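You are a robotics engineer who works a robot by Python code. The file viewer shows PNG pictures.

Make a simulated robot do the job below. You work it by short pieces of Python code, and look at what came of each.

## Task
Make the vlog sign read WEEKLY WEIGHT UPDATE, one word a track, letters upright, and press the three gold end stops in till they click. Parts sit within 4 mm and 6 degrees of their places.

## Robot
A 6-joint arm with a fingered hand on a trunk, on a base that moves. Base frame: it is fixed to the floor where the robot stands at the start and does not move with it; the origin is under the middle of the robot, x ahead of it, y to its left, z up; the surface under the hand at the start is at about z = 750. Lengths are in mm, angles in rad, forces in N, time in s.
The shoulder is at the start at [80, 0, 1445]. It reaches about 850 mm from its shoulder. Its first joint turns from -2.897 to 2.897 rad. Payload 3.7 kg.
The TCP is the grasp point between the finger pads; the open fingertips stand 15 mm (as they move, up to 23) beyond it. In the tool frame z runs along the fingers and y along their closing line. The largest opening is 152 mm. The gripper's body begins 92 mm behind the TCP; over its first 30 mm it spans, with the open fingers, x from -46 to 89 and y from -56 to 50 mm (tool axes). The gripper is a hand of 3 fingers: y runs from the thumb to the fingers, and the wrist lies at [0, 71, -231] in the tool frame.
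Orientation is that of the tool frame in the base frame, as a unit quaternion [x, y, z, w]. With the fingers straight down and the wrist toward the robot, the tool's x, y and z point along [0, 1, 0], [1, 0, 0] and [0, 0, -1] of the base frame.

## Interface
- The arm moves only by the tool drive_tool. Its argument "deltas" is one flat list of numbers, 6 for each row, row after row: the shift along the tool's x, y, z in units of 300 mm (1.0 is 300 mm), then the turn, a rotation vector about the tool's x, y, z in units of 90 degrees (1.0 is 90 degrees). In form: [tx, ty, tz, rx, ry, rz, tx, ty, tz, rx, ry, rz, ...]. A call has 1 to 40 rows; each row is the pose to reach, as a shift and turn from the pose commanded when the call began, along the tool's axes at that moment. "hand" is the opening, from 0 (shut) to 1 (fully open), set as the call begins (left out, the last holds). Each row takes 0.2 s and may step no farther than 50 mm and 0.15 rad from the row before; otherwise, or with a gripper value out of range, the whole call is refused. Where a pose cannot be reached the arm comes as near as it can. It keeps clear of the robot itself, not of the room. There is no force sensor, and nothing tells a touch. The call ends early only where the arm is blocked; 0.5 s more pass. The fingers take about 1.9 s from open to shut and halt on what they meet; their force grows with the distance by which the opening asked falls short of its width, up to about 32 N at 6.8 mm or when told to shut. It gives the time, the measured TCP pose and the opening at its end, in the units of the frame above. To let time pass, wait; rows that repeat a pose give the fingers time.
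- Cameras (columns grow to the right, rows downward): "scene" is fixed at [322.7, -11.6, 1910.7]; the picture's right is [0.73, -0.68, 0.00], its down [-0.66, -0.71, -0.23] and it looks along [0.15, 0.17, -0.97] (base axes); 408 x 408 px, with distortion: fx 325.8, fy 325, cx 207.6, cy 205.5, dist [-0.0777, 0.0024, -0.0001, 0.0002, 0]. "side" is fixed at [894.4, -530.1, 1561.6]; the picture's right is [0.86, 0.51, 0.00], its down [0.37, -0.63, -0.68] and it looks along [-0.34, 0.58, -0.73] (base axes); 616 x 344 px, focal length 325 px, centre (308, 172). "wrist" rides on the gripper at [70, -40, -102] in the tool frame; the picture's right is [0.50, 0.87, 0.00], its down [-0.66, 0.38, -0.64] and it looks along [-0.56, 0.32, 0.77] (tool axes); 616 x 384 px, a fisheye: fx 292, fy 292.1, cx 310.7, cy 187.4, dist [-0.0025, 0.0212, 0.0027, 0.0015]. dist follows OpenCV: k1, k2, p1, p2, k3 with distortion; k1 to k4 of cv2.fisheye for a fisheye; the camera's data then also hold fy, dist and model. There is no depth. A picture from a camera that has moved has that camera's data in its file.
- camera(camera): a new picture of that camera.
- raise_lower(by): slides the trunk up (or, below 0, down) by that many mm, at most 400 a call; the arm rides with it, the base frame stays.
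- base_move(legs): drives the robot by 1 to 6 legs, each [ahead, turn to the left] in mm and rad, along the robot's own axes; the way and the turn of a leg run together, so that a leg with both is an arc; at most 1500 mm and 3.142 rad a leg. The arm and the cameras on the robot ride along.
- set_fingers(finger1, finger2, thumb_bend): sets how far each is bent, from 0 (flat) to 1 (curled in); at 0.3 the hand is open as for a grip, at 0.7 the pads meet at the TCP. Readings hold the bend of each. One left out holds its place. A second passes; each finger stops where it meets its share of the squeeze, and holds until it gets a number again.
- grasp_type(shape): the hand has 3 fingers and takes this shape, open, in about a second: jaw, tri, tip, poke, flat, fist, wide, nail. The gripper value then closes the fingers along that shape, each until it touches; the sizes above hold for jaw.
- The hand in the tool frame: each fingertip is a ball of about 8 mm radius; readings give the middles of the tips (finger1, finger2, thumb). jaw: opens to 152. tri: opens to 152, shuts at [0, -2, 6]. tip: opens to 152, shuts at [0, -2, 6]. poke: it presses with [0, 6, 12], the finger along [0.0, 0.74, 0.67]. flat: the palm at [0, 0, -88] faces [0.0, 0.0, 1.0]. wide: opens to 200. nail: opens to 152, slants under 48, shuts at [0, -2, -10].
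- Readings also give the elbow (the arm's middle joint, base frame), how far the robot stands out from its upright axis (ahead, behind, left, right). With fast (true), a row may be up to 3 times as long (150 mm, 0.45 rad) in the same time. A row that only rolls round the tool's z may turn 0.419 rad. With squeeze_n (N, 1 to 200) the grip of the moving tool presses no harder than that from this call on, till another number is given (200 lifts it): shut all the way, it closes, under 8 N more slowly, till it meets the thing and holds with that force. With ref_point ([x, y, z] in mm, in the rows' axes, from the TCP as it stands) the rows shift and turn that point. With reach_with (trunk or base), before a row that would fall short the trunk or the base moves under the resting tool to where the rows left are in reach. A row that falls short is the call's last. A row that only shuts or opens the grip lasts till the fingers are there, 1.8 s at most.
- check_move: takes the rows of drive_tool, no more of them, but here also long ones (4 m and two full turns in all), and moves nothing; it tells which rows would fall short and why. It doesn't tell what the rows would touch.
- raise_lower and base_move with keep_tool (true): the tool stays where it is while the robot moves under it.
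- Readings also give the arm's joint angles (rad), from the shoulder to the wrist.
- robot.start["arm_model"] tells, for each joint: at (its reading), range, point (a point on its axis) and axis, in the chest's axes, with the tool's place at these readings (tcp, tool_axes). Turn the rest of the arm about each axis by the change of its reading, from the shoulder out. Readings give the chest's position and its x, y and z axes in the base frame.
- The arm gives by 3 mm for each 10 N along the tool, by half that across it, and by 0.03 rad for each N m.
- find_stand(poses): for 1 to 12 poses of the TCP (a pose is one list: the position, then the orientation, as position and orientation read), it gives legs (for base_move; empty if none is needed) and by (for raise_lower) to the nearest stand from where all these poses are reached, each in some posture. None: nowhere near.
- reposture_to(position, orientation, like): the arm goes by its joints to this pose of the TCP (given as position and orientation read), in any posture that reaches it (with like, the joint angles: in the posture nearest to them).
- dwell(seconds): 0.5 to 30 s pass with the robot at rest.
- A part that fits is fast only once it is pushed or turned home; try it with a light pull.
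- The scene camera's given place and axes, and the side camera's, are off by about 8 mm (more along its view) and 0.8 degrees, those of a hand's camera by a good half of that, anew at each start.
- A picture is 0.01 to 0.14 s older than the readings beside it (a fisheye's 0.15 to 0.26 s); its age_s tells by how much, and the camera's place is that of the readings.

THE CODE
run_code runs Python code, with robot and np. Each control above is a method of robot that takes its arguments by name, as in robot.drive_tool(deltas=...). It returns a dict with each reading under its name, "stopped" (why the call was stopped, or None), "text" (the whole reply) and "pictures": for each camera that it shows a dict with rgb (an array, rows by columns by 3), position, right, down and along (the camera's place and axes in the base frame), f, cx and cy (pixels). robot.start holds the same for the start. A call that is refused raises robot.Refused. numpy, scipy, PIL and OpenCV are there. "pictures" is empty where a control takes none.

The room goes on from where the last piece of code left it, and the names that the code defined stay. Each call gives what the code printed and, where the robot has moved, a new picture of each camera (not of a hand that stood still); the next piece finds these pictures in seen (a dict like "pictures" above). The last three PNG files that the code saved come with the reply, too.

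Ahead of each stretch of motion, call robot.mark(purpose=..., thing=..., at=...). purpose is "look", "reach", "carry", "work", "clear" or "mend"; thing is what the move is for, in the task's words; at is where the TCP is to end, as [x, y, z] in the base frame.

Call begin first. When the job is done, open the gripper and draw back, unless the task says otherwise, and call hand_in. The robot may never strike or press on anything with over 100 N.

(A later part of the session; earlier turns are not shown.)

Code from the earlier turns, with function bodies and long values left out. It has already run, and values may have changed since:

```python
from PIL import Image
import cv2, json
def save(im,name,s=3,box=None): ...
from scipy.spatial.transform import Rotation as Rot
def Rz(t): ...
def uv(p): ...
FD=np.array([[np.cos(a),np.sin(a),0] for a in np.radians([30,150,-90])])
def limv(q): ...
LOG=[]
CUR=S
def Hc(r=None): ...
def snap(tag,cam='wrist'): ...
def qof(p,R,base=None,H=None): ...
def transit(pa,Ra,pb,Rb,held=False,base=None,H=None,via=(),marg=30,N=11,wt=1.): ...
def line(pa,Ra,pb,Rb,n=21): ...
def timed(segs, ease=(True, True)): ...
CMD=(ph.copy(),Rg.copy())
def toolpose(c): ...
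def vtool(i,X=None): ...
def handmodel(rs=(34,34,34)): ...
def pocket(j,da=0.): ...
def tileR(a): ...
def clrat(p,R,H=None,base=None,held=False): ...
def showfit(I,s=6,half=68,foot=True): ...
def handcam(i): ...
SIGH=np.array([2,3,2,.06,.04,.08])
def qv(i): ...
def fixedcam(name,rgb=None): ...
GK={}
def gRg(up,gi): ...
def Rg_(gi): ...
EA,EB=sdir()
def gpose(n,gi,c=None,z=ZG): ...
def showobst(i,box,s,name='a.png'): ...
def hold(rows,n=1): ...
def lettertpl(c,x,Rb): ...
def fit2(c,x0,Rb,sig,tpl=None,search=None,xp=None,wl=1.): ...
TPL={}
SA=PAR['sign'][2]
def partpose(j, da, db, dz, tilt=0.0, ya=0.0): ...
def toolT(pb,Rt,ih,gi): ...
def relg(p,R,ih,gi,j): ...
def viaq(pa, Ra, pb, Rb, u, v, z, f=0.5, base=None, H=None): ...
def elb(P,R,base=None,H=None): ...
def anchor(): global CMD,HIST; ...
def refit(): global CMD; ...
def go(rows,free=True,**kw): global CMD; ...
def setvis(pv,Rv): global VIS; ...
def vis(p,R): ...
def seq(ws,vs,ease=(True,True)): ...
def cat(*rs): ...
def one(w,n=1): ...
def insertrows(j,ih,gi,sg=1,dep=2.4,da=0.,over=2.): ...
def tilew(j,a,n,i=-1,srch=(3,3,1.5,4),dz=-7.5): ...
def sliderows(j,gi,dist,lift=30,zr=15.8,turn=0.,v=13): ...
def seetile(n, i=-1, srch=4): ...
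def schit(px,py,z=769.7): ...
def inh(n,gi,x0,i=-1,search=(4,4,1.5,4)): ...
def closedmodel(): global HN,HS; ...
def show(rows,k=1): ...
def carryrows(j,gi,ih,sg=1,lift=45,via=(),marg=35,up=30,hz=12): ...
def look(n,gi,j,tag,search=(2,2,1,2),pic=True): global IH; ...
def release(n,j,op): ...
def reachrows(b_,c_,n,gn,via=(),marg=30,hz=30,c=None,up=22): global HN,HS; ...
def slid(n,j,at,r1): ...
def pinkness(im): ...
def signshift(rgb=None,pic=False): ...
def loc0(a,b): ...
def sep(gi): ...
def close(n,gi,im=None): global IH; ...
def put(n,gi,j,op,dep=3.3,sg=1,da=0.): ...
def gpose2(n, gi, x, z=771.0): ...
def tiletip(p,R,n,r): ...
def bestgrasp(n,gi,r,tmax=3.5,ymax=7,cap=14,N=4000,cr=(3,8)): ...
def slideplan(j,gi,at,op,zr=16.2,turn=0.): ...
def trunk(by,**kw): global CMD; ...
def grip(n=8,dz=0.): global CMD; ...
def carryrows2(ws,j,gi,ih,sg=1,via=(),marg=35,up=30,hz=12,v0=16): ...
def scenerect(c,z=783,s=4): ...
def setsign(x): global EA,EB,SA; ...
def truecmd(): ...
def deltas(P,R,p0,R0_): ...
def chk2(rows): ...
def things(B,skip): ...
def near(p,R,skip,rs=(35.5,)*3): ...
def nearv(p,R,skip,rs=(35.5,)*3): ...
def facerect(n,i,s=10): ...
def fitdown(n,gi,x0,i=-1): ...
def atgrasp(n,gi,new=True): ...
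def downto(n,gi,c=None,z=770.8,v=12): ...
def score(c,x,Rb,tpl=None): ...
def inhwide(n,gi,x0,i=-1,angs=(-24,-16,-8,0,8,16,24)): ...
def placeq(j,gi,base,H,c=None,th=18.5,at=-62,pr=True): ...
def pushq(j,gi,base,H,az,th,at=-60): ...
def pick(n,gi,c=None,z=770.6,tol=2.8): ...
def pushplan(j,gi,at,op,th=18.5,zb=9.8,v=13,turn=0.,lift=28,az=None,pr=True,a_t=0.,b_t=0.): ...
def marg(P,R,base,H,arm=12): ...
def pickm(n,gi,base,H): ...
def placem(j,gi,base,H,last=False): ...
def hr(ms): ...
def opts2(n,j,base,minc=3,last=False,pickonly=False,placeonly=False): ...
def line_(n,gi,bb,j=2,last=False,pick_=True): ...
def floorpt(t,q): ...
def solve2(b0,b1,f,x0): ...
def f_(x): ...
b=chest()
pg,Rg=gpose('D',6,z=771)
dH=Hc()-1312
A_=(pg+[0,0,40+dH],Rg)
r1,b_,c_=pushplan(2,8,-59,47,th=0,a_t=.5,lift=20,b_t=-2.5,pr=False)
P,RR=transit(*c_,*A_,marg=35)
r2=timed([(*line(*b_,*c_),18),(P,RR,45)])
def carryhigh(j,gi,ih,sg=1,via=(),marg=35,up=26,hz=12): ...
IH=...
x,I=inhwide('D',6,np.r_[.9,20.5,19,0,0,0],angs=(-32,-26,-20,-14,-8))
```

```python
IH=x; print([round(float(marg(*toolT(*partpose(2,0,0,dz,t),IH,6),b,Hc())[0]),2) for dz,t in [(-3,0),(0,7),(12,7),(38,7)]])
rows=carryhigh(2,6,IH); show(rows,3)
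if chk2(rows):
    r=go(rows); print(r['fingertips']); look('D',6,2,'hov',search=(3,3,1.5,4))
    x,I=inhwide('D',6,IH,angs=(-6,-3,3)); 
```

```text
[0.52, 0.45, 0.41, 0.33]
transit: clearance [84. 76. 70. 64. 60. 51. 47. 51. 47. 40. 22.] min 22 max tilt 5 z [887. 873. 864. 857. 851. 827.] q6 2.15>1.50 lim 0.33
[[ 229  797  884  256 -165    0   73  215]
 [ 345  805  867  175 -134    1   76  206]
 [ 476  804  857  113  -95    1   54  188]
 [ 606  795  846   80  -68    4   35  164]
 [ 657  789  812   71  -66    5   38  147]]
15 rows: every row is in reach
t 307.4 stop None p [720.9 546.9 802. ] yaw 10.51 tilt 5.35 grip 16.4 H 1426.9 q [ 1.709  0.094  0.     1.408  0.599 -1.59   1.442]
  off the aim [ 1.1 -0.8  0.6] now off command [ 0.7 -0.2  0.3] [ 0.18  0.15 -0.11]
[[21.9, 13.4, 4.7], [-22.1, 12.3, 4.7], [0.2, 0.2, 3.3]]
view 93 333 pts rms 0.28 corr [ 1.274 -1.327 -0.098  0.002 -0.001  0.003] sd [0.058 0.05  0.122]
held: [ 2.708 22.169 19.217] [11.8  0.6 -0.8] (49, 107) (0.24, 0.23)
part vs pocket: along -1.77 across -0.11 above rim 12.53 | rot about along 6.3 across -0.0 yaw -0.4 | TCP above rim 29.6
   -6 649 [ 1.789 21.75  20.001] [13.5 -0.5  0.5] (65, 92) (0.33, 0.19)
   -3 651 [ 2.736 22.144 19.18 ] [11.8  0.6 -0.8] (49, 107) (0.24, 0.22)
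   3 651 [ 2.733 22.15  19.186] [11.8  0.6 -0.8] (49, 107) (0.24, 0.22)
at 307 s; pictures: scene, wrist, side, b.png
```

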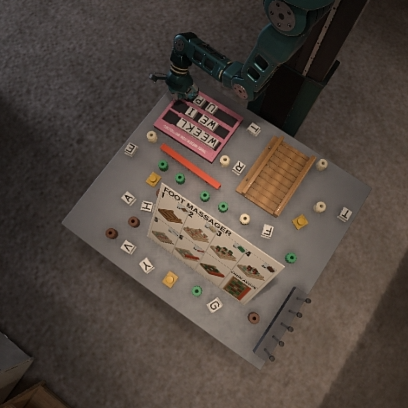

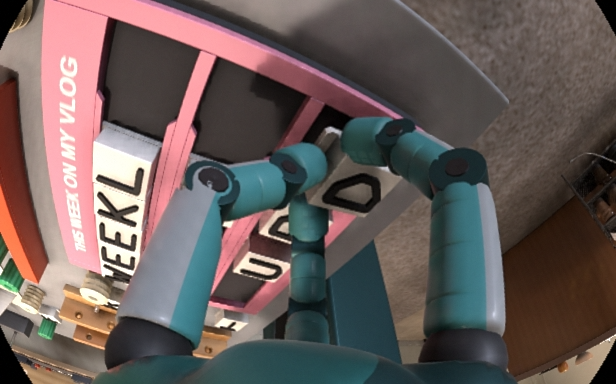

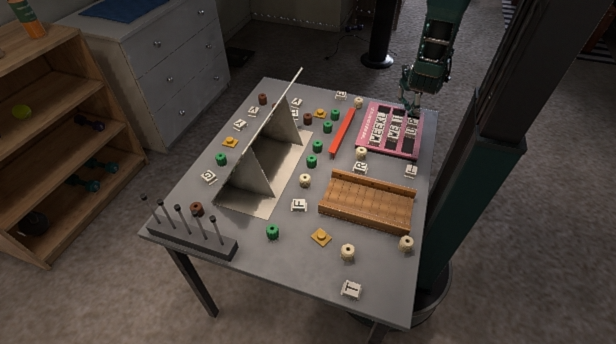

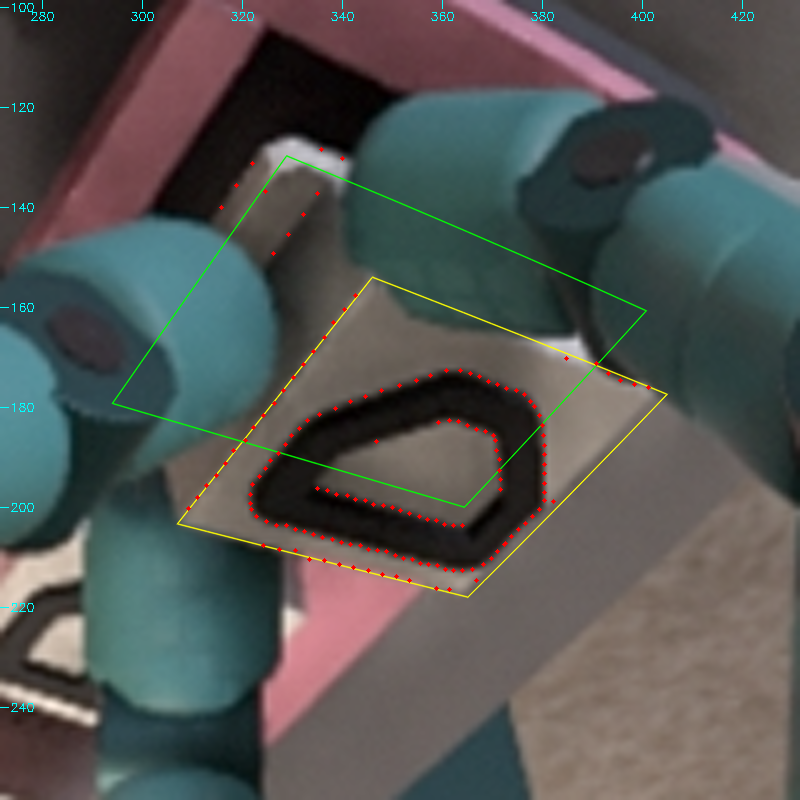

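```python
IH=np.r_[2.25,21.95,19.6,np.radians([12.6,0,-.1])]
xt=put('D',6,2,47,dep=2.9)
```

```text
t 309.9 stop None p [719.8 547.7 785.3] yaw 11.78 tilt 12.40 grip 16.2 H 1426.9 q [ 1.616  0.096  0.     1.356  0.483 -1.491  1.475]
  off the aim [ 0.7 -0.7  1.7] now off command [ 0.7 -0.7  1.7] [0.07 0.19 0.11]
[[21.9, 13.4, 4.7], [-21.8, 12.1, 5.8], [0.2, -0.2, 3.3]]
view 94 280 pts rms 0.28 corr [ 1.069 -1.698 -0.885 -0.    -0.001  0.003] sd [0.045 0.057 0.088]
held: [ 3.291 21.223 18.827] [13.5  0.9 -1.4] (46, 108) (0.24, 0.24)
part vs pocket: along 0.29 across 0.20 above rim -1.38 | rot about along 1.1 across -0.6 yaw 1.6 | TCP above rim 12.5
t 312.0 stop None p [716.8 547.2 786.7] yaw 11.85 tilt 11.98 grip 46.0 H 1427.2 q [ 1.616  0.098  0.     1.361  0.49  -1.499  1.478]
  off the aim [-2.3 -1.2  3.1] now off command [-2.3 -1.2  3.1] [-0.06  0.59  0.18]
[[27.9, 17.0, 6.1], [-28.4, 15.4, 6.2], [-0.7, -33.4, 7.1]]
view 95 317 pts rms 0.27 corr [ 1.438  0.463 -0.124  0.001  0.001  0.003] sd [0.049 0.065 0.071]
D in track: along 0.4 across -0.8 z -6.8 rot [-1.5 -0.9  1.9] (85, 117) (0.31, 0.22)
at 312 s; pictures: scene, wrist, side, b.png
```

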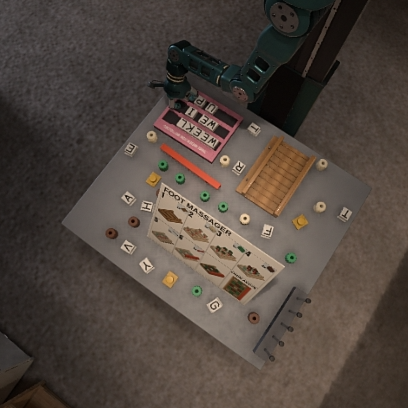

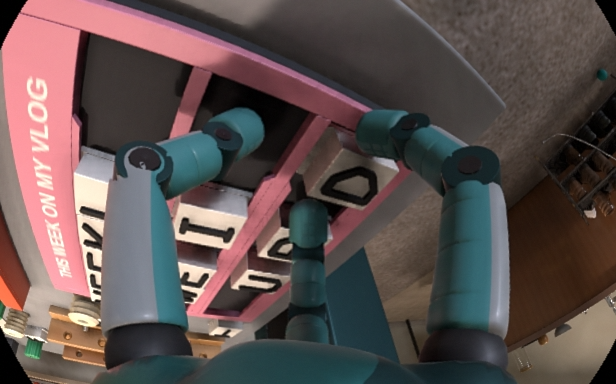

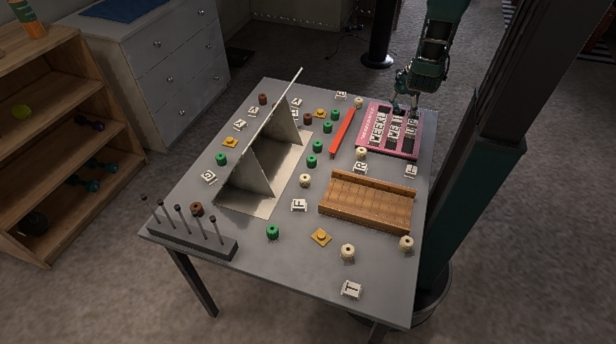

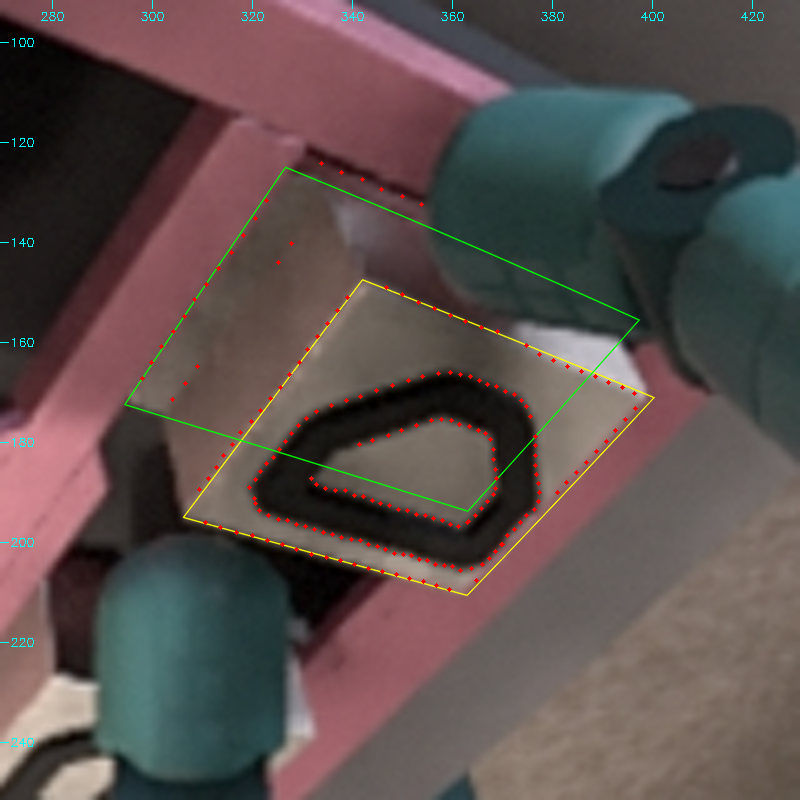

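```python
def visfree(i=-1):
    global VIS
    i=i%len(LOG); pv,Rv=vtool(i); pr,Rr=toolpose(LOG[i]); D=Rr@Rv.T; VIS=(D,pv.copy(),pr.copy())
visfree()
for turn,az in [(0,None),(0,-90),(-15,None),(-25,None)]:
  for at in (-100,-139):
    r1,b_,c_=pushplan(2,6,at,47,a_t=.4,az=az,turn=turn,pr=False); e,q=elb(*r1); print(turn,az,at,len(q),'lim %.2f q3 %.2f elbow'%(limv(q).min(),q[:,3].min()),e[-1].round(0),'lift lim %.2f'%limv(qof(*c_)[None])[0])
```

```text
0 None -100 15 lim 0.10 q3 0.79 elbow [  59.  -53. 1089.] lift lim 0.02
0 None -139 18 lim 0.05 q3 0.79 elbow [  72.  -18. 1085.] lift lim -0.03
0 -90 -100 15 lim 0.09 q3 1.00 elbow [  69.  -16. 1085.] lift lim 0.03
0 -90 -139 18 lim 0.03 q3 1.00 elbow [  88.   10. 1084.] lift lim -0.04
-15 None -100 15 lim 0.23 q3 0.95 elbow [  66.  -32. 1086.] lift lim 0.16
-15 None -139 18 lim 0.18 q3 0.95 elbow [  80.    0. 1084.] lift lim 0.11
-25 None -100 16 lim 0.34 q3 1.05 elbow [  72.  -17. 1085.] lift lim 0.27
-25 None -139 19 lim 0.28 q3 1.05 elbow [  88.   13. 1084.] lift lim 0.22
at 312 s; pictures: none, as the robot has not moved
```

```python
r1,b_,c_=pushplan(2,6,-138,47,a_t=.8,turn=-15,v=16)
opts2('A',2,b)
HS,HN=handmodel((35,35,35)); pg,Rg=gpose('A',11,z=771); print(near(pg,Rg,'A'))
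dH=Hc()-1308; A_=(pg+[0,0,42+dH],Rg)
P,RR=transit(*c_,*A_,marg=40); r2=timed([(*line(*b_,*c_),20),(P,RR,45)]); show(r2,2); chk2(cat(r1,r2))
for dz in (0,42,90,42+dH): print(dz,clrat(pg+[0,0,dz],Rg,H=1308+max(0,dz-42)))
```

```text
now [[27, 8, 9], [-28, 8, 9], [0, 54, -1]]
    [[27, 6, 11], [-27, 10, 14], [3, 55, 7]]
    [[27, 4, 11], [-26, 11, 18], [6, 54, 14]]
    [[27, 2, 11], [-25, 12, 22], [11, 53, 20]]
    [[28, 0, 10], [-23, 12, 25], [15, 51, 25]]
    [[22, 0, 10], [-29, 12, 25], [9, 51, 25]]
    [[-113, 0, 10], [-164, 12, 25], [-126, 51, 25]]
A -> 2
    g0 k3 c7 pick 1260-1260 1.0 place 1360-1474 -1.4 +1 back/side
    g7 k0 c21 pick 1220-1400 -2.0 place 1440-1474 0.7 -1 flat
    g10 k1 c27 pick 1220-1360 1.9 place 1460-1474 -0.4 +1 side
    g11 k0 c21 pick 1220-1320 1.5 place 1420-1474 -0.8 +1 flat

transit: clearance [ 18.  38.  51.  61.  64.  68.  79.  93.  86.  88. 103.] min 18 max tilt 19 z [826. 853. 870. 887. 907. 932.] q6 1.57>1.55 lim 0.11
[[ 663  659  812   81    2   19   15  153]
 [ 636  669  837   85   14   15   16  161]
 [ 562  688  857   79   11    8   27  171]
 [ 477  703  872   92  -31    4   31  178]
 [ 392  714  889  136  -80    2   31  178]
 [ 307  720  909  200 -123    1   31  170]
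 [ 237  721  928  261 -150    0   35  158]]
30 rows: every row is in reach
0 ('hand 22 arm 93', array([ 0.677,  0.741,  0.   ,  0.662,  0.7  , -1.483,  1.414]))
42 ('hand 40 arm 94', array([ 0.677,  0.695,  0.   ,  0.915,  0.699, -1.642,  1.547]))
90 ('hand 72 arm 108', array([ 0.677,  0.695,  0.   ,  0.915,  0.699, -1.642,  1.547]))
161.20000000000005 ('hand 103 arm 150', array([ 0.677,  0.695,  0.   ,  0.915,  0.699, -1.642,  1.547]))
at 312 s; pictures: scene, wrist, side
```

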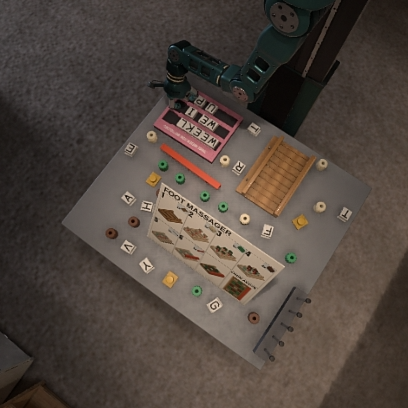

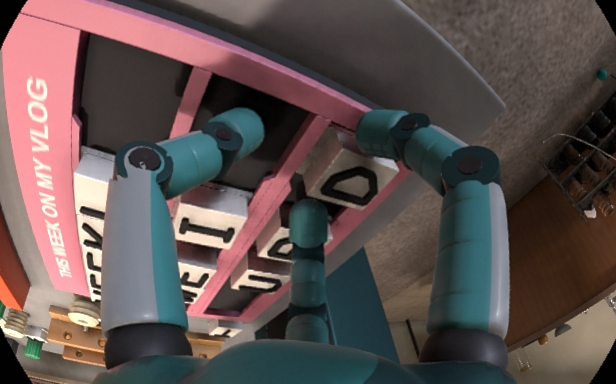

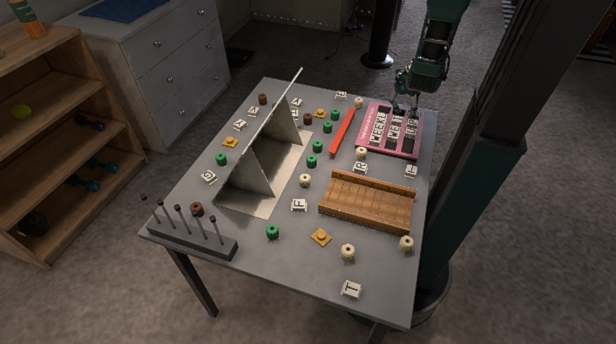

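```python
if slid('D',2,-136,r1):
    robot.mark(purpose='reach',thing='letter A',at=[float(x) for x in pg])
    r=go(r2,hand=55/152); r=trunk(-dH); c=snap('Ahov'); x,I=seetile('A'); i=len(LOG)-1
    Image.fromarray(np.hstack([cv2.resize(showfit(I,5,52),(520,520)),facerect('A',i)])).save('b.png')
    print(near(*gpose('A',11,z=770.8),'A'),r['fingertips'])
sh_=signshift()
```

```text
t 315.3 stop None p [750. 419. 798.] yaw 355.67 tilt 18.48 grip 46.0 H 1427.6 q [ 2.061 -0.105  0.     1.504  0.794 -1.827  1.48 ]
  off the aim [-0.5 -0.2  0.2] now off command [-0.5 -0.2  0.2] [ 0.04 -0.01  0.34]
[[27.9, 17.0, 6.1], [-28.4, 15.4, 6.2], [0.2, -31.2, 6.2]]
view 96 283 pts rms 0.24 corr [0.479 2.974 0.509 0.003 0.001 0.002] sd [0.082 0.306 0.068]
D in track: along -136.2 across -0.6 z -7.6 rot [ 0.4  1.6 -0.3] (60, 113) (0.22, 0.31)
t 318.5 stop None p [308.7 396.5 932.7] yaw 66.68 tilt 0.34 grip 53.8 H 1427.6 q [ 0.67   0.693  0.     0.918  0.696 -1.644  1.555]
  off the aim [ 0.1 -2.9  0.5] now off command [ 0.1 -2.5  0.4] [-0.07 -0.32  0.1 ]
t 320.4 stop None p [309.6 396.9 814.9] yaw 66.57 tilt 0.23 grip 53.8 H 1309.0 q [ 0.67   0.691  0.     0.923  0.698 -1.644  1.557]
  off the aim [ 1.  -2.1  1.8]
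A at [301.499 397.554 751.718] up 96.2 moved [-0.125 -1.012] [22 22 20 22] rms 0.26
   all edges [301.723 397.562 751.356] up 96.4 (109, 0) (0.19, 0)
A at [301.499 397.554 751.717] up 96.2 moved [-0.223 -0.008] [22 22 20 22] rms 0.26
   letter box -10.7 12.2 -15.5 15.0 centroid 0.82 -2.35
 [[31.4, 19.1, 6.2], [-31.3, 17.8, 5.2], [-0.3, -36.1, 6.3]]
sign shift since start: along -4.3 across 2.7 turn 0.61 deg
at 320 s; pictures: scene, wrist, side, c.png, b.png
```

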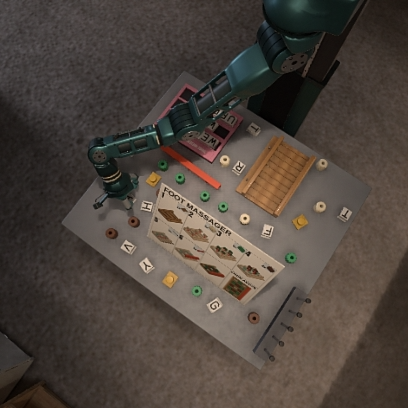

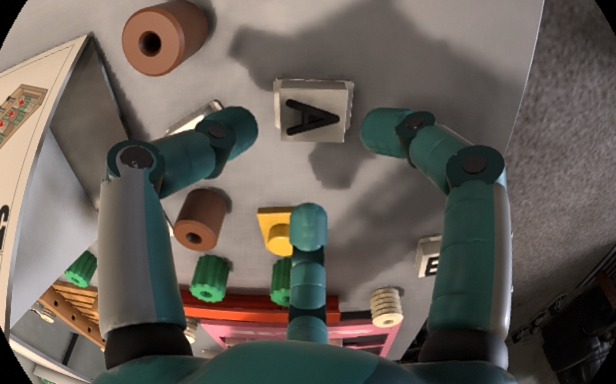

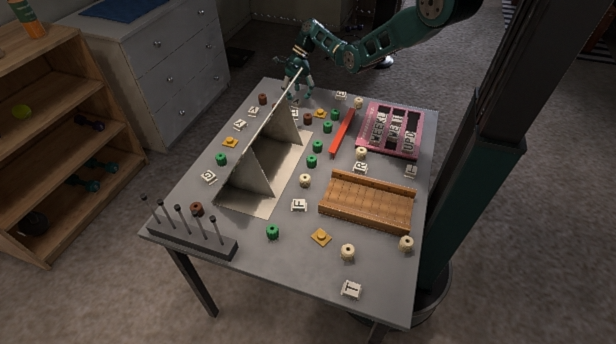

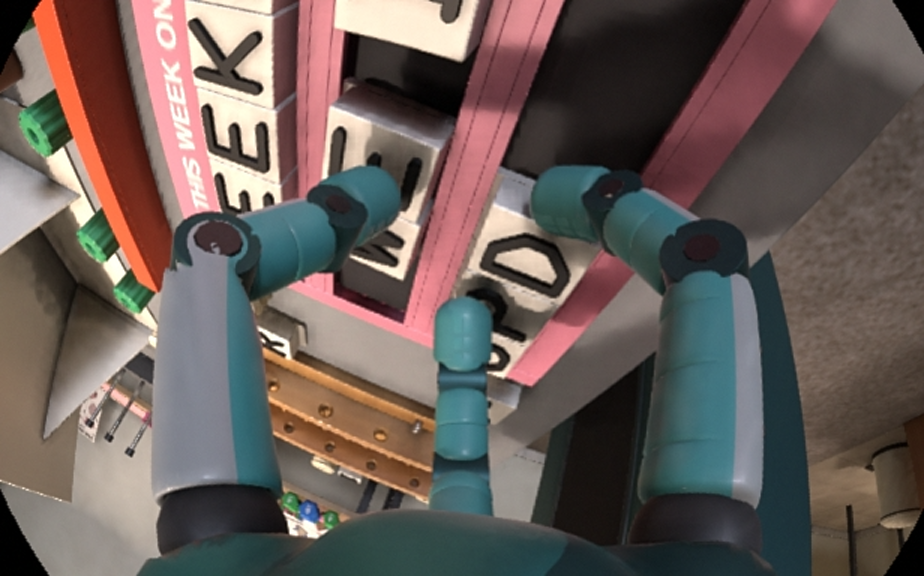

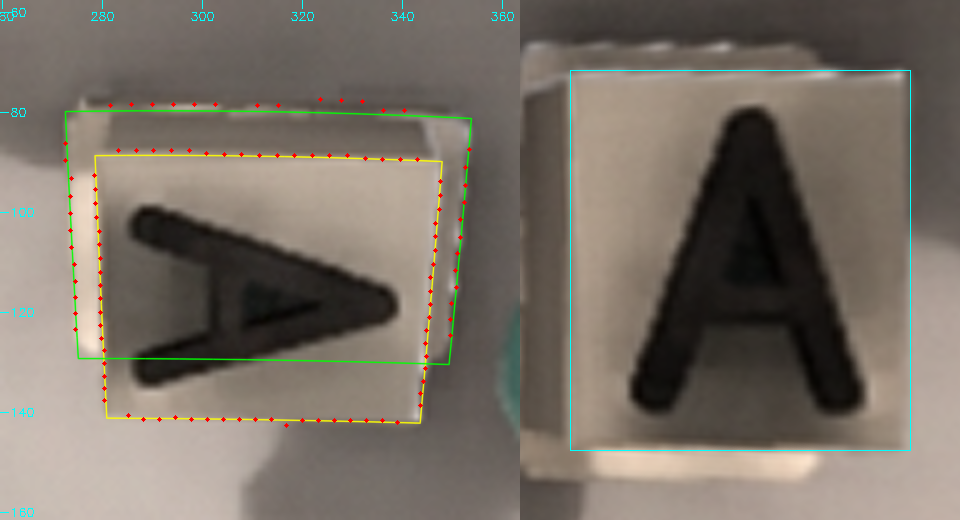

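```python
def pushm(j,gi,base,H,at,turn=0.,th=18.5,az=None,r=32.):
    tips=FD*r+[0,0,6]; S=tileR(SA); R0=gRg(np.degrees(SA),gi); f=((tips@R0.T)@EA).argmax(); Rl=Rz(np.radians(turn))@R0
    d=Rl@FD[f] if az is None else S@[np.cos(np.radians(az)),np.sin(np.radians(az)),0]; R=Rot.from_rotvec(np.cross([0,0,1.],d)*np.radians(th)).as_matrix()@Rl
    return [round(float(marg(pocket(j)+S@[a,0,z]-R@tips[f],R,base,H)[0]),2) for a,z in((27,10),(at+24.5,10),(at+28,30))]
ok=pick('A',11); print(ok)
for H in (1420,1440,1460):
    print(H,[round(float(marg(*toolT(*partpose(2,0,0,dz,t),IH,11),b,H)[0]),2) for dz,t in [(-3,0),(0,7),(35,7),(0,-7),(35,-7)]],'flat',pushm(2,11,b,H,-104,th=0),'back',pushm(2,11,b,H,-104),'turn30',pushm(2,11,b,H,-104,30),'turn15',pushm(2,11,b,H,-104,15),'T2',pickm('T2',11,b,H)[0].round(2) if H<1445 else '')
```

```text
t 321.6 stop None p [308.2 398.1 769.8] yaw 66.46 tilt 0.32 grip 53.8 H 1308.9 q [ 0.674  0.73   0.     0.675  0.705 -1.48   1.415]
  off the aim [-0.4 -1.  -0.5] now off command [-0.3 -0.6 -0.4] [-0.16  0.04 -0.04]
in hand frame [ 5.101 -1.769 23.1  ] [-0.4 -0.7 -0.1] expected [ 5.556 -2.763 18.687] (81, 0) (0.24, 0) 96
t 322.7 stop None p [308.3 398.1 769.9] yaw 66.57 tilt 0.36 grip 39.4 H 1308.9 q [ 0.674  0.73   0.     0.679  0.705 -1.48   1.415]
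  off the aim [-0.2 -0.6 -0.3] now off command [-0.2 -0.6 -0.3] [-0.03  0.13  0.07]
tips [[25.7, 14.9, 6.1], [-17.3, 10.1, 6.0], [0.1, -31.2, 5.9]] [0.58, 0.64, 0.58]
  waiting [[24.4, 13.9, 5.8], [-13.2, 7.4, 4.0], [0.3, -28.6, 5.9]] sep 48.9
held: [ 6.418 -3.654 18.893] [-0.6 -0.9 -0.3] (50, 94) (0.42, 0.19)
True
1420 [0.18, 0.2, 0.07, 0.14, 0.02] flat [0.17, 0.09, 0.03] back [0.15, -0.08, -0.15] turn30 [0.3, 0.15, 0.1] turn15 [0.2, 0.02, -0.03] T2 0.46
1440 [0.26, 0.28, 0.15, 0.22, 0.09] flat [0.25, 0.16, 0.1] back [-1.0, -0.01, -0.08] turn30 [0.38, 0.21, 0.16] turn15 [0.16, 0.09, 0.03] T2 0.27
1460 [0.35, 0.37, 0.22, 0.32, 0.16] flat [0.33, 0.23, 0.16] back [-1.0, 0.07, -0.01] turn30 [0.14, 0.28, 0.22] turn15 [-1.0, 0.16, 0.09] T2
at 323 s; pictures: scene, wrist, side, b.png
```

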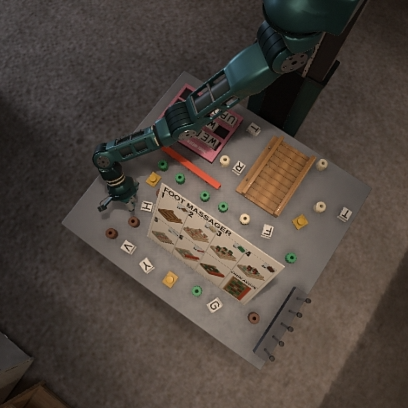

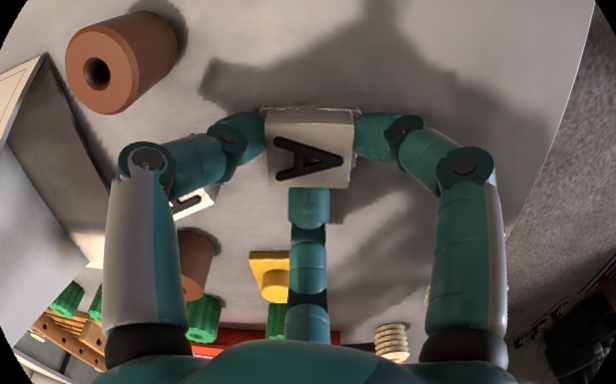

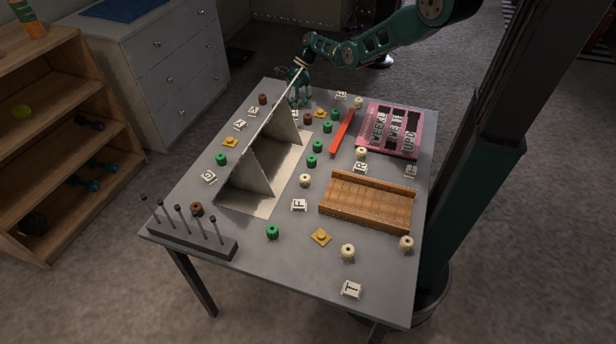

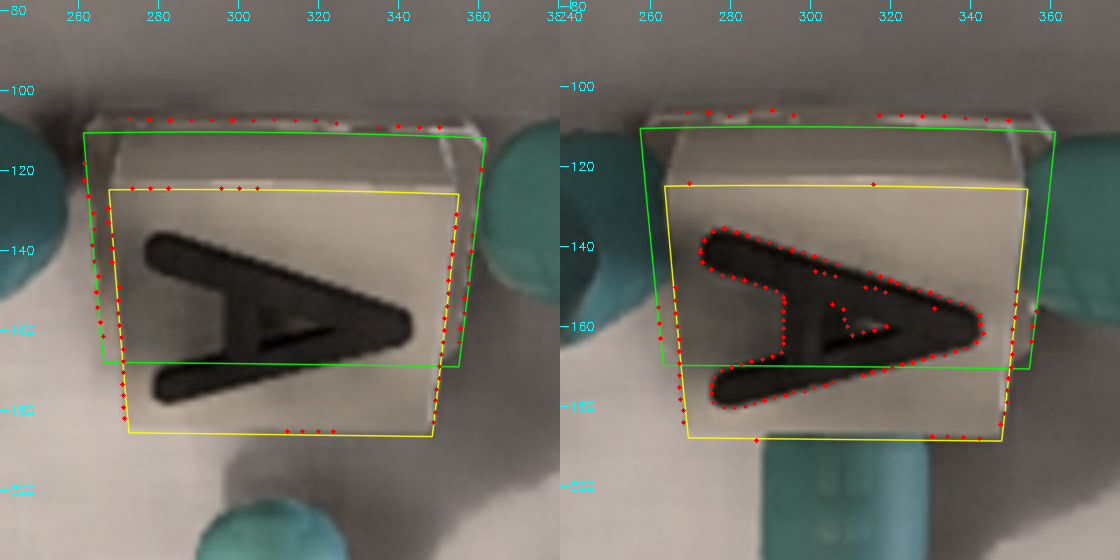

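```python
robot.mark(purpose='carry',thing='letter A',at=[float(x) for x in pocket(2)+[0,0,15]])
r=trunk(1437-Hc()); snap('Alift'); IH,I=inh('A',11,IH); rows=carryhigh(2,11,IH); show(rows,3)
if chk2(rows):
    r=go(rows); print(r['fingertips']); look('A',11,2,'hov',search=(3,3,1.5,4))
```

```text
t 325.3 stop None p [309.  398.3 897.5] yaw 66.57 tilt 0.41 grip 36.0 H 1435.7 q [ 0.674  0.724  0.     0.695  0.705 -1.489  1.422]
  off the aim [ 0.5 -0.4 -0.8]
held: [ 9.286 -5.669 17.25 ] [ 0.  -2.  -0.2] (60, 91) (0.32, 0.19)
transit: clearance [94. 83. 72. 62. 48. 39. 38. 35. 35. 36. 20.] min 20 max tilt 8 z [898. 876. 857. 843. 841. 827.] q6 1.42>-1.12 lim 0.05
[[ 236  726  895  275 -161    0   49  137]
 [ 322  769  874  241 -184    1   24   93]
 [ 422  816  854  202 -202    3    8   36]
 [ 524  853  841  156 -201    5    5  -25]
 [ 641  834  842   98 -145    7    6  -93]
 [ 683  802  812   83 -121    8   18 -109]]
18 rows: every row is in reach
t 329.4 stop None p [741.  564.3 800.8] yaw 161.09 tilt 8.32 grip 34.9 H 1435.7 q [ 1.55   0.264  0.     1.14  -0.463 -1.785 -1.068]
  off the aim [-1.6 -1.2  0. ] now off command [-1.4 -0.5  0.1] [-0.02  0.07 -0.27]
[[24.0, 13.6, 5.9], [-11.4, 6.5, 5.1], [-0.1, -27.4, 6.2]]
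view 101 211 pts rms 0.20 corr [ 0.814  0.866 -0.099  0.002 -0.     0.002] sd [0.082 0.17  0.15 ]
held: [ 9.787 -5.862 17.097] [ 2.2 -0.4  0.2] (51, 90) (0.49, 0.24)
part vs pocket: along -1.36 across 2.24 above rim 11.72 | rot about along 5.9 across 2.4 yaw -0.4 | TCP above rim 28.3
at 329 s; pictures: scene, wrist, side, b.png
```

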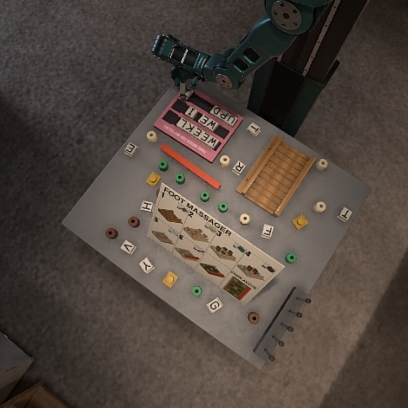

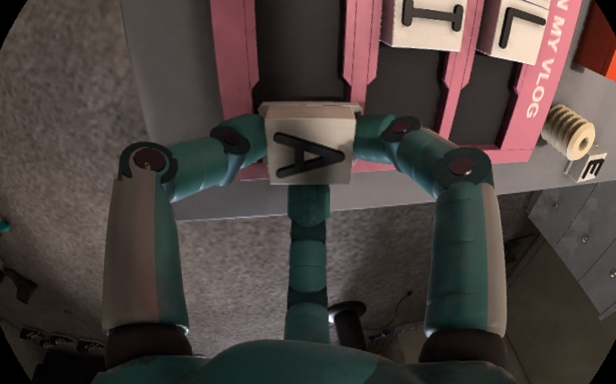

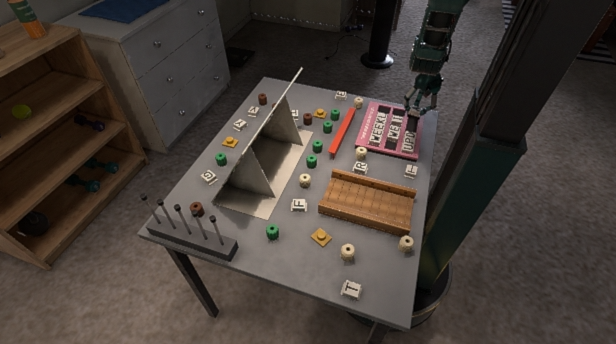

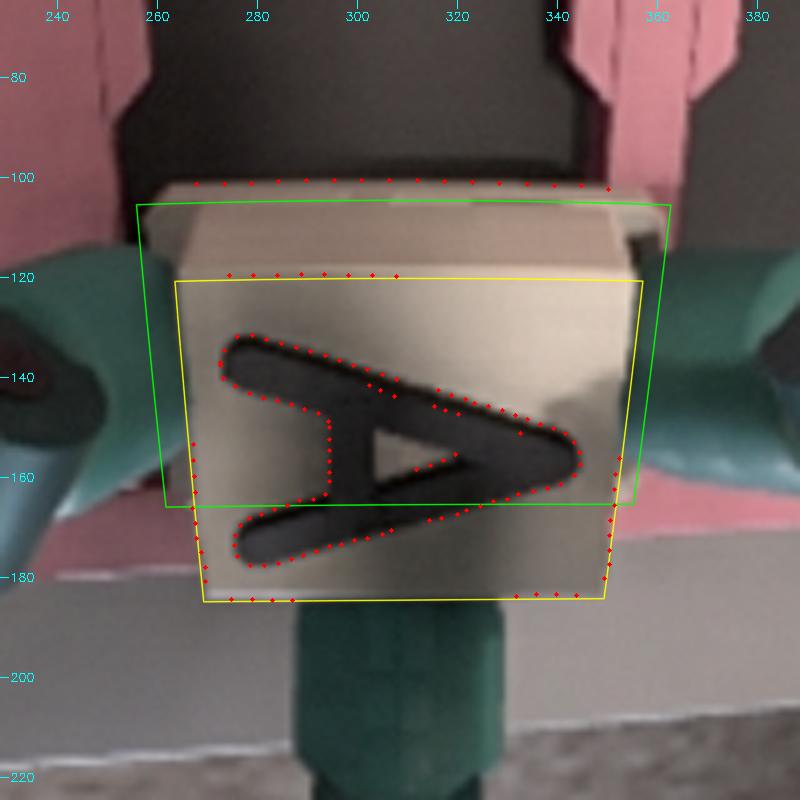

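```python
def edgefit(n,gi,j,x0,i=-1):
    c=handcam(i); out=[]
    for dz in (-1,0,1,2):
        for d in (-1,0,1):
            x,I=fit2(c,x0+np.r_[FD[GK[gi][0]]*d+[0,0,dz],0,0,0]*1.,Rg_(gi),SIGH*1.5); out.append((score(c,x,Rg_(gi)),x,I))
    out.sort(key=lambda a:-a[0])
    for s,x,I in out[:4]: print('  ',int(s),x[:3],np.degrees(x[3:]).round(1),I['cnt'],I['rms'])
    s,x,I=out[0]; Image.fromarray(showfit(I,5,80)).save('b.png'); relg(*vtool(i%len(LOG)),x,gi,j); return x
x=edgefit('A',11,2,np.r_[IH[:3],0,0,0])
```

```text
295 [ 9.281 -4.764 19.086] [-1.3 -1.2 -0.3] (67, 0) (0.14, 0)
   286 [ 9.193 -4.917 18.892] [-0.9 -1.7 -0.3] (62, 0) (0.16, 0)
   286 [ 9.187 -4.914 18.904] [-0.9 -1.7 -0.3] (62, 0) (0.16, 0)
   280 [ 9.188 -4.927 18.891] [-0.8 -1.7 -0.3] (63, 0) (0.16, 0)
part vs pocket: along -0.42 across 3.20 above rim 9.82 | rot about along 8.6 across -0.1 yaw -0.0 | TCP above rim 28.3
at 329 s; pictures: b.png
```

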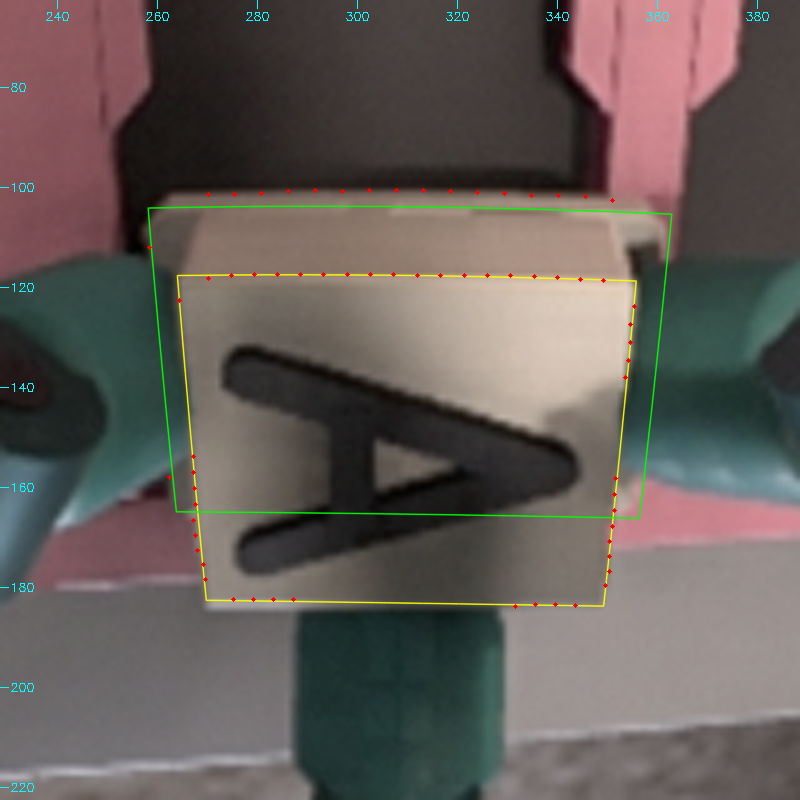

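```python
IH=np.r_[9.3,-5.3,18.4,np.radians([-.3,-1.2,-.2])]; TPL['A']=lettertpl(handcam(len(LOG)-1),IH,Rg_(11))
xt=put('A',11,2,49,dep=3.4)
```

```text
t 331.7 stop None p [742.2 564.6 788.6] yaw 161.61 tilt 1.13 grip 36.2 H 1435.7 q [ 1.468  0.29   0.     1.03  -0.552 -1.761 -0.934]
  off the aim [-1.3 -1.   1.5] now off command [-1.3 -1.   1.5] [ 0.24  0.12 -0.1 ]
[[24.3, 13.3, 5.6], [-11.4, 6.5, 5.1], [-0.8, -29.3, 6.1]]
view 102 220 pts rms 0.24 corr [ 1.242  1.491 -0.424  0.001 -0.002  0.   ] sd [0.064 0.137 0.129]
held: [ 9.388 -5.146 18.353] [-0.8 -1.2 -0.6] (62, 98) (0.29, 0.07)
part vs pocket: along 1.03 across -0.93 above rim -2.26 | rot about along 0.4 across -0.4 yaw 0.4 | TCP above rim 15.9
t 333.1 stop None p [742.3 564.7 788.7] yaw 161.61 tilt 1.30 grip 50.2 H 1435.7 q [ 1.47   0.29   0.     1.03  -0.552 -1.761 -0.934]
  off the aim [-1.2 -0.9  1.6] now off command [-1.2 -0.9  1.6] [ 0.08  0.15 -0.1 ]
[[29.3, 17.0, 5.8], [-27.9, 16.5, 5.7], [0.1, -32.7, 6.0]]
view 103 229 pts rms 0.26 corr [ 1.159  1.564 -0.49   0.002 -0.001  0.001] sd [0.061 0.138 0.127]
A in track: along -1.8 across -0.9 z -7.5 rot [ 0.5 -0.3  0.2] (104, 98) (0.21, 0.24)
at 333 s; pictures: scene, wrist, side, b.png
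```

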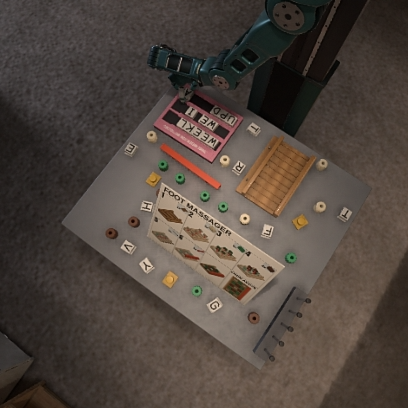

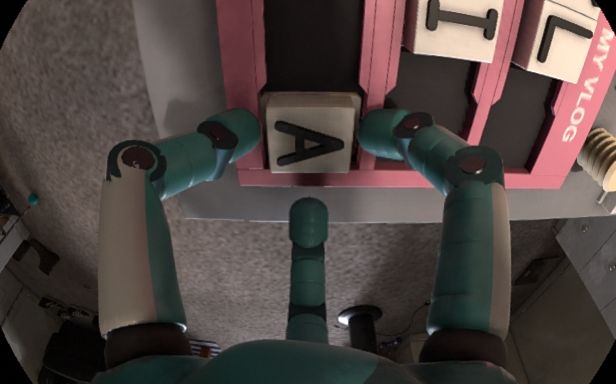

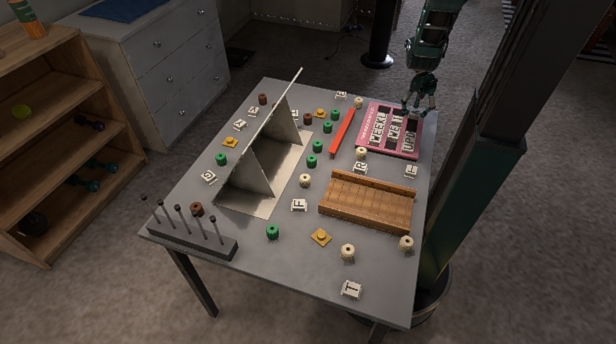

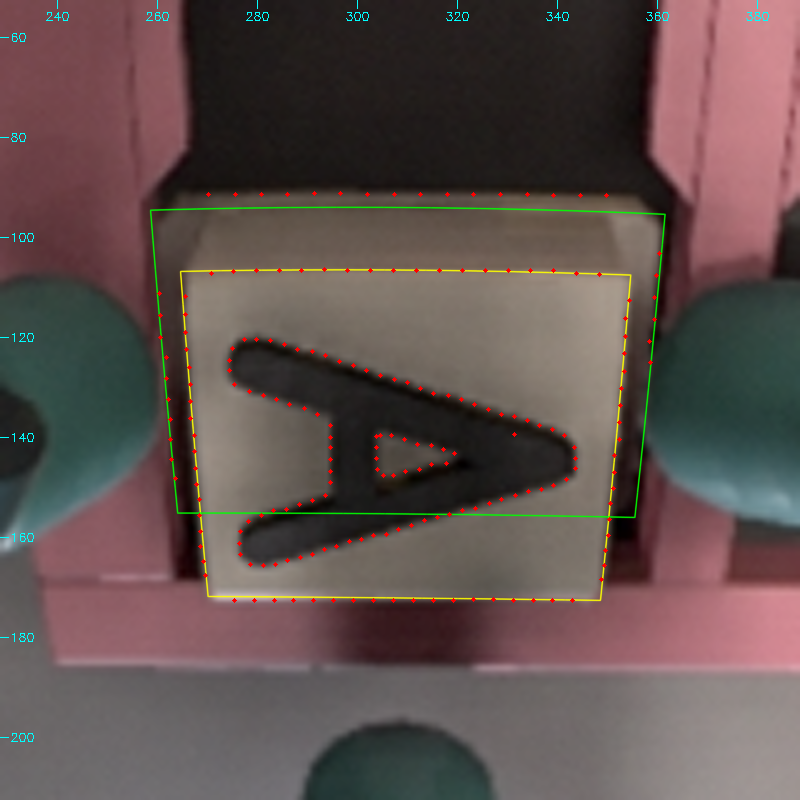

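```python
r1,b_,c_=pushplan(2,11,-80,49,th=0,zb=10,a_t=-1.8,b_t=-.8,v=15,lift=24)
print(pickm('T2',11,b,Hc()),pickm('T2',10,b,Hc()))
r2,pg=reachrows(b_,c_,'T2',11,via=[(450,470,860)],hz=40,up=22); show(r2,3); chk2(cat(r1,r2))
```

```text
now [[-4, 27, 10], [45, -1, 9], [-4, -29, 10]]
    [[-7, 27, 12], [42, -1, 11], [-7, -29, 12]]
    [[-14, 27, 12], [35, -1, 11], [-14, -29, 11]]
    [[-24, 27, 10], [25, -1, 10], [-24, -29, 10]]
    [[-30, 27, 10], [19, -1, 10], [-30, -29, 10]]
    [[-104, 27, 10], [-55, -1, 10], [-104, -29, 10]]
(np.float64(0.3181450078724175), np.float64(1.4718451072620067)) (np.float64(0.5065652884041845), np.float64(2.01835208611495))
transit: clearance [15. 32. 31. 30. 30. 29. 32. 31. 31. 32. 36.] min 15 max tilt 21 z [812. 838. 839. 846. 837. 833.] q6 -0.99>1.71 lim 0.05
at grasp: 
[[                 685                  705                  802                   83                  -18                    0                   10
                   -97]
 [                 604                  657                  838                   55                   55                   13                    5
                   -73]
 [                 498                  576                  839                   15                   42                   21                    5
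                    -4]
 [                 464                  451                  845                   15                   -1                   17                    5
                    67]
 [                 500                  323                  845                   50                  -18                    8                   14
                   120]
 [                 551                  199                  837                   96                   22                    3                   36
                   153]
 [                 607                   78                  833                  119                  110                    1                   60
                   169]
 [                 625                   45                  811                  122                  147 -9223372036854775808                   76
                   164]]
34 rows: every row is in reach
at 333 s; pictures: scene, wrist, side
```

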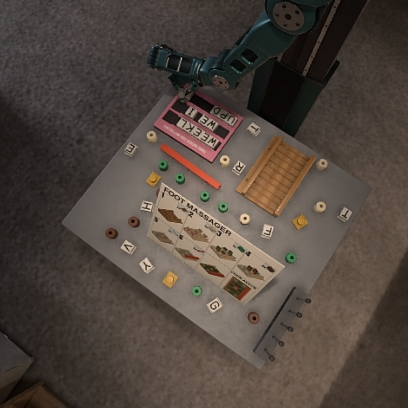

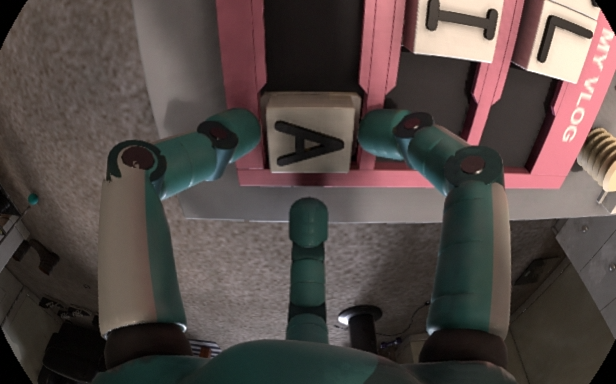

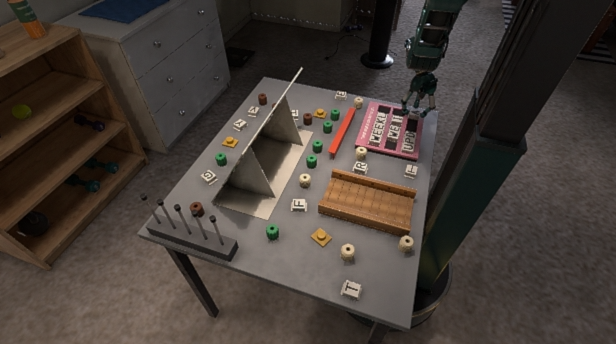

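```python
def show(rows,k=1):
    e,q=elb(*rows); print(np.c_[uv(rows[0][:,:2]),rows[0][:,2],e[:,:2],np.degrees(np.arccos(np.clip(-rows[1][:,2,2],-1,1))),limv(q)*100,q[:,6]*100].round(0).astype(int)[::k].tolist())
ra=cat(r1,(r2[0][:2],r2[1][:2])); rb=(r2[0][2:],r2[1][2:])
r=go(ra,free=False); c=snap('Aslid'); save(c['rgb'],'c.png',1.5)
if not r['stopped']:
    robot.mark(purpose='reach',thing='letter T',at=[float(x) for x in pg])
    r=go(rb,hand=55/152); c=snap('T2hov'); x,I=seetile('T2'); i=len(LOG)-1
    Image.fromarray(np.hstack([cv2.resize(showfit(I,5,52),(520,520)),facerect('T2',i)])).save('b.png')
    print(near(*gpose('T2',11,z=770.8),'T2'),r['fingertips'])
sh_=signshift(); Image.fromarray(scenerect(fixedcam('scene',robot.camera(camera='scene')['pictures']['scene']['rgb']),s=3)).save('a.png')
```

```text
t 336.3 stop None p [752.7 459.8 817.4] yaw 162.52 tilt 2.11 grip 50.2 H 1435.7 q [ 1.393 -0.099  0.     1.642 -0.546 -1.941 -0.976]
  off the aim [ 1.  -2.5  0.8] now off command [ 1.  -2.5  0.8] [ 0.18 -0.21  0.1 ]
t 340.8 stop None p [ 830.  -190.1  808.8] yaw 160.78 tilt 0.26 grip 56.2 H 1435.3 q [-1.299  0.361  0.     1.005  0.714 -1.246  1.642]
  off the aim [ 1.8 -0.5 -2.2] now off command [ 1.3 -0.5 -0.6] [ 0.11 -0.14 -0.24]
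T2 at [ 831.896 -197.785  749.472] up 190.8 moved [ 2.396 -1.285] [21 22 22 22] rms 0.29
   all edges [ 831.922 -197.573  748.965] up 190.2 (109, 0) (0.26, 0)
T2 at [ 831.896 -197.792  749.48 ] up 190.8 moved [-0.026 -0.218] [21 22 22 22] rms 0.29
   letter box -11.1 12.0 -15.0 15.5 centroid 0.12 4.63
 [[31.0, 18.0, 6.2], [-31.2, 18.9, 6.2], [-0.3, -36.1, 5.6]]
sign shift since start: along -4.2 across 2.6 turn 0.77 deg
at 341 s; pictures: scene, wrist, side, c.png, b.png, a.png
```

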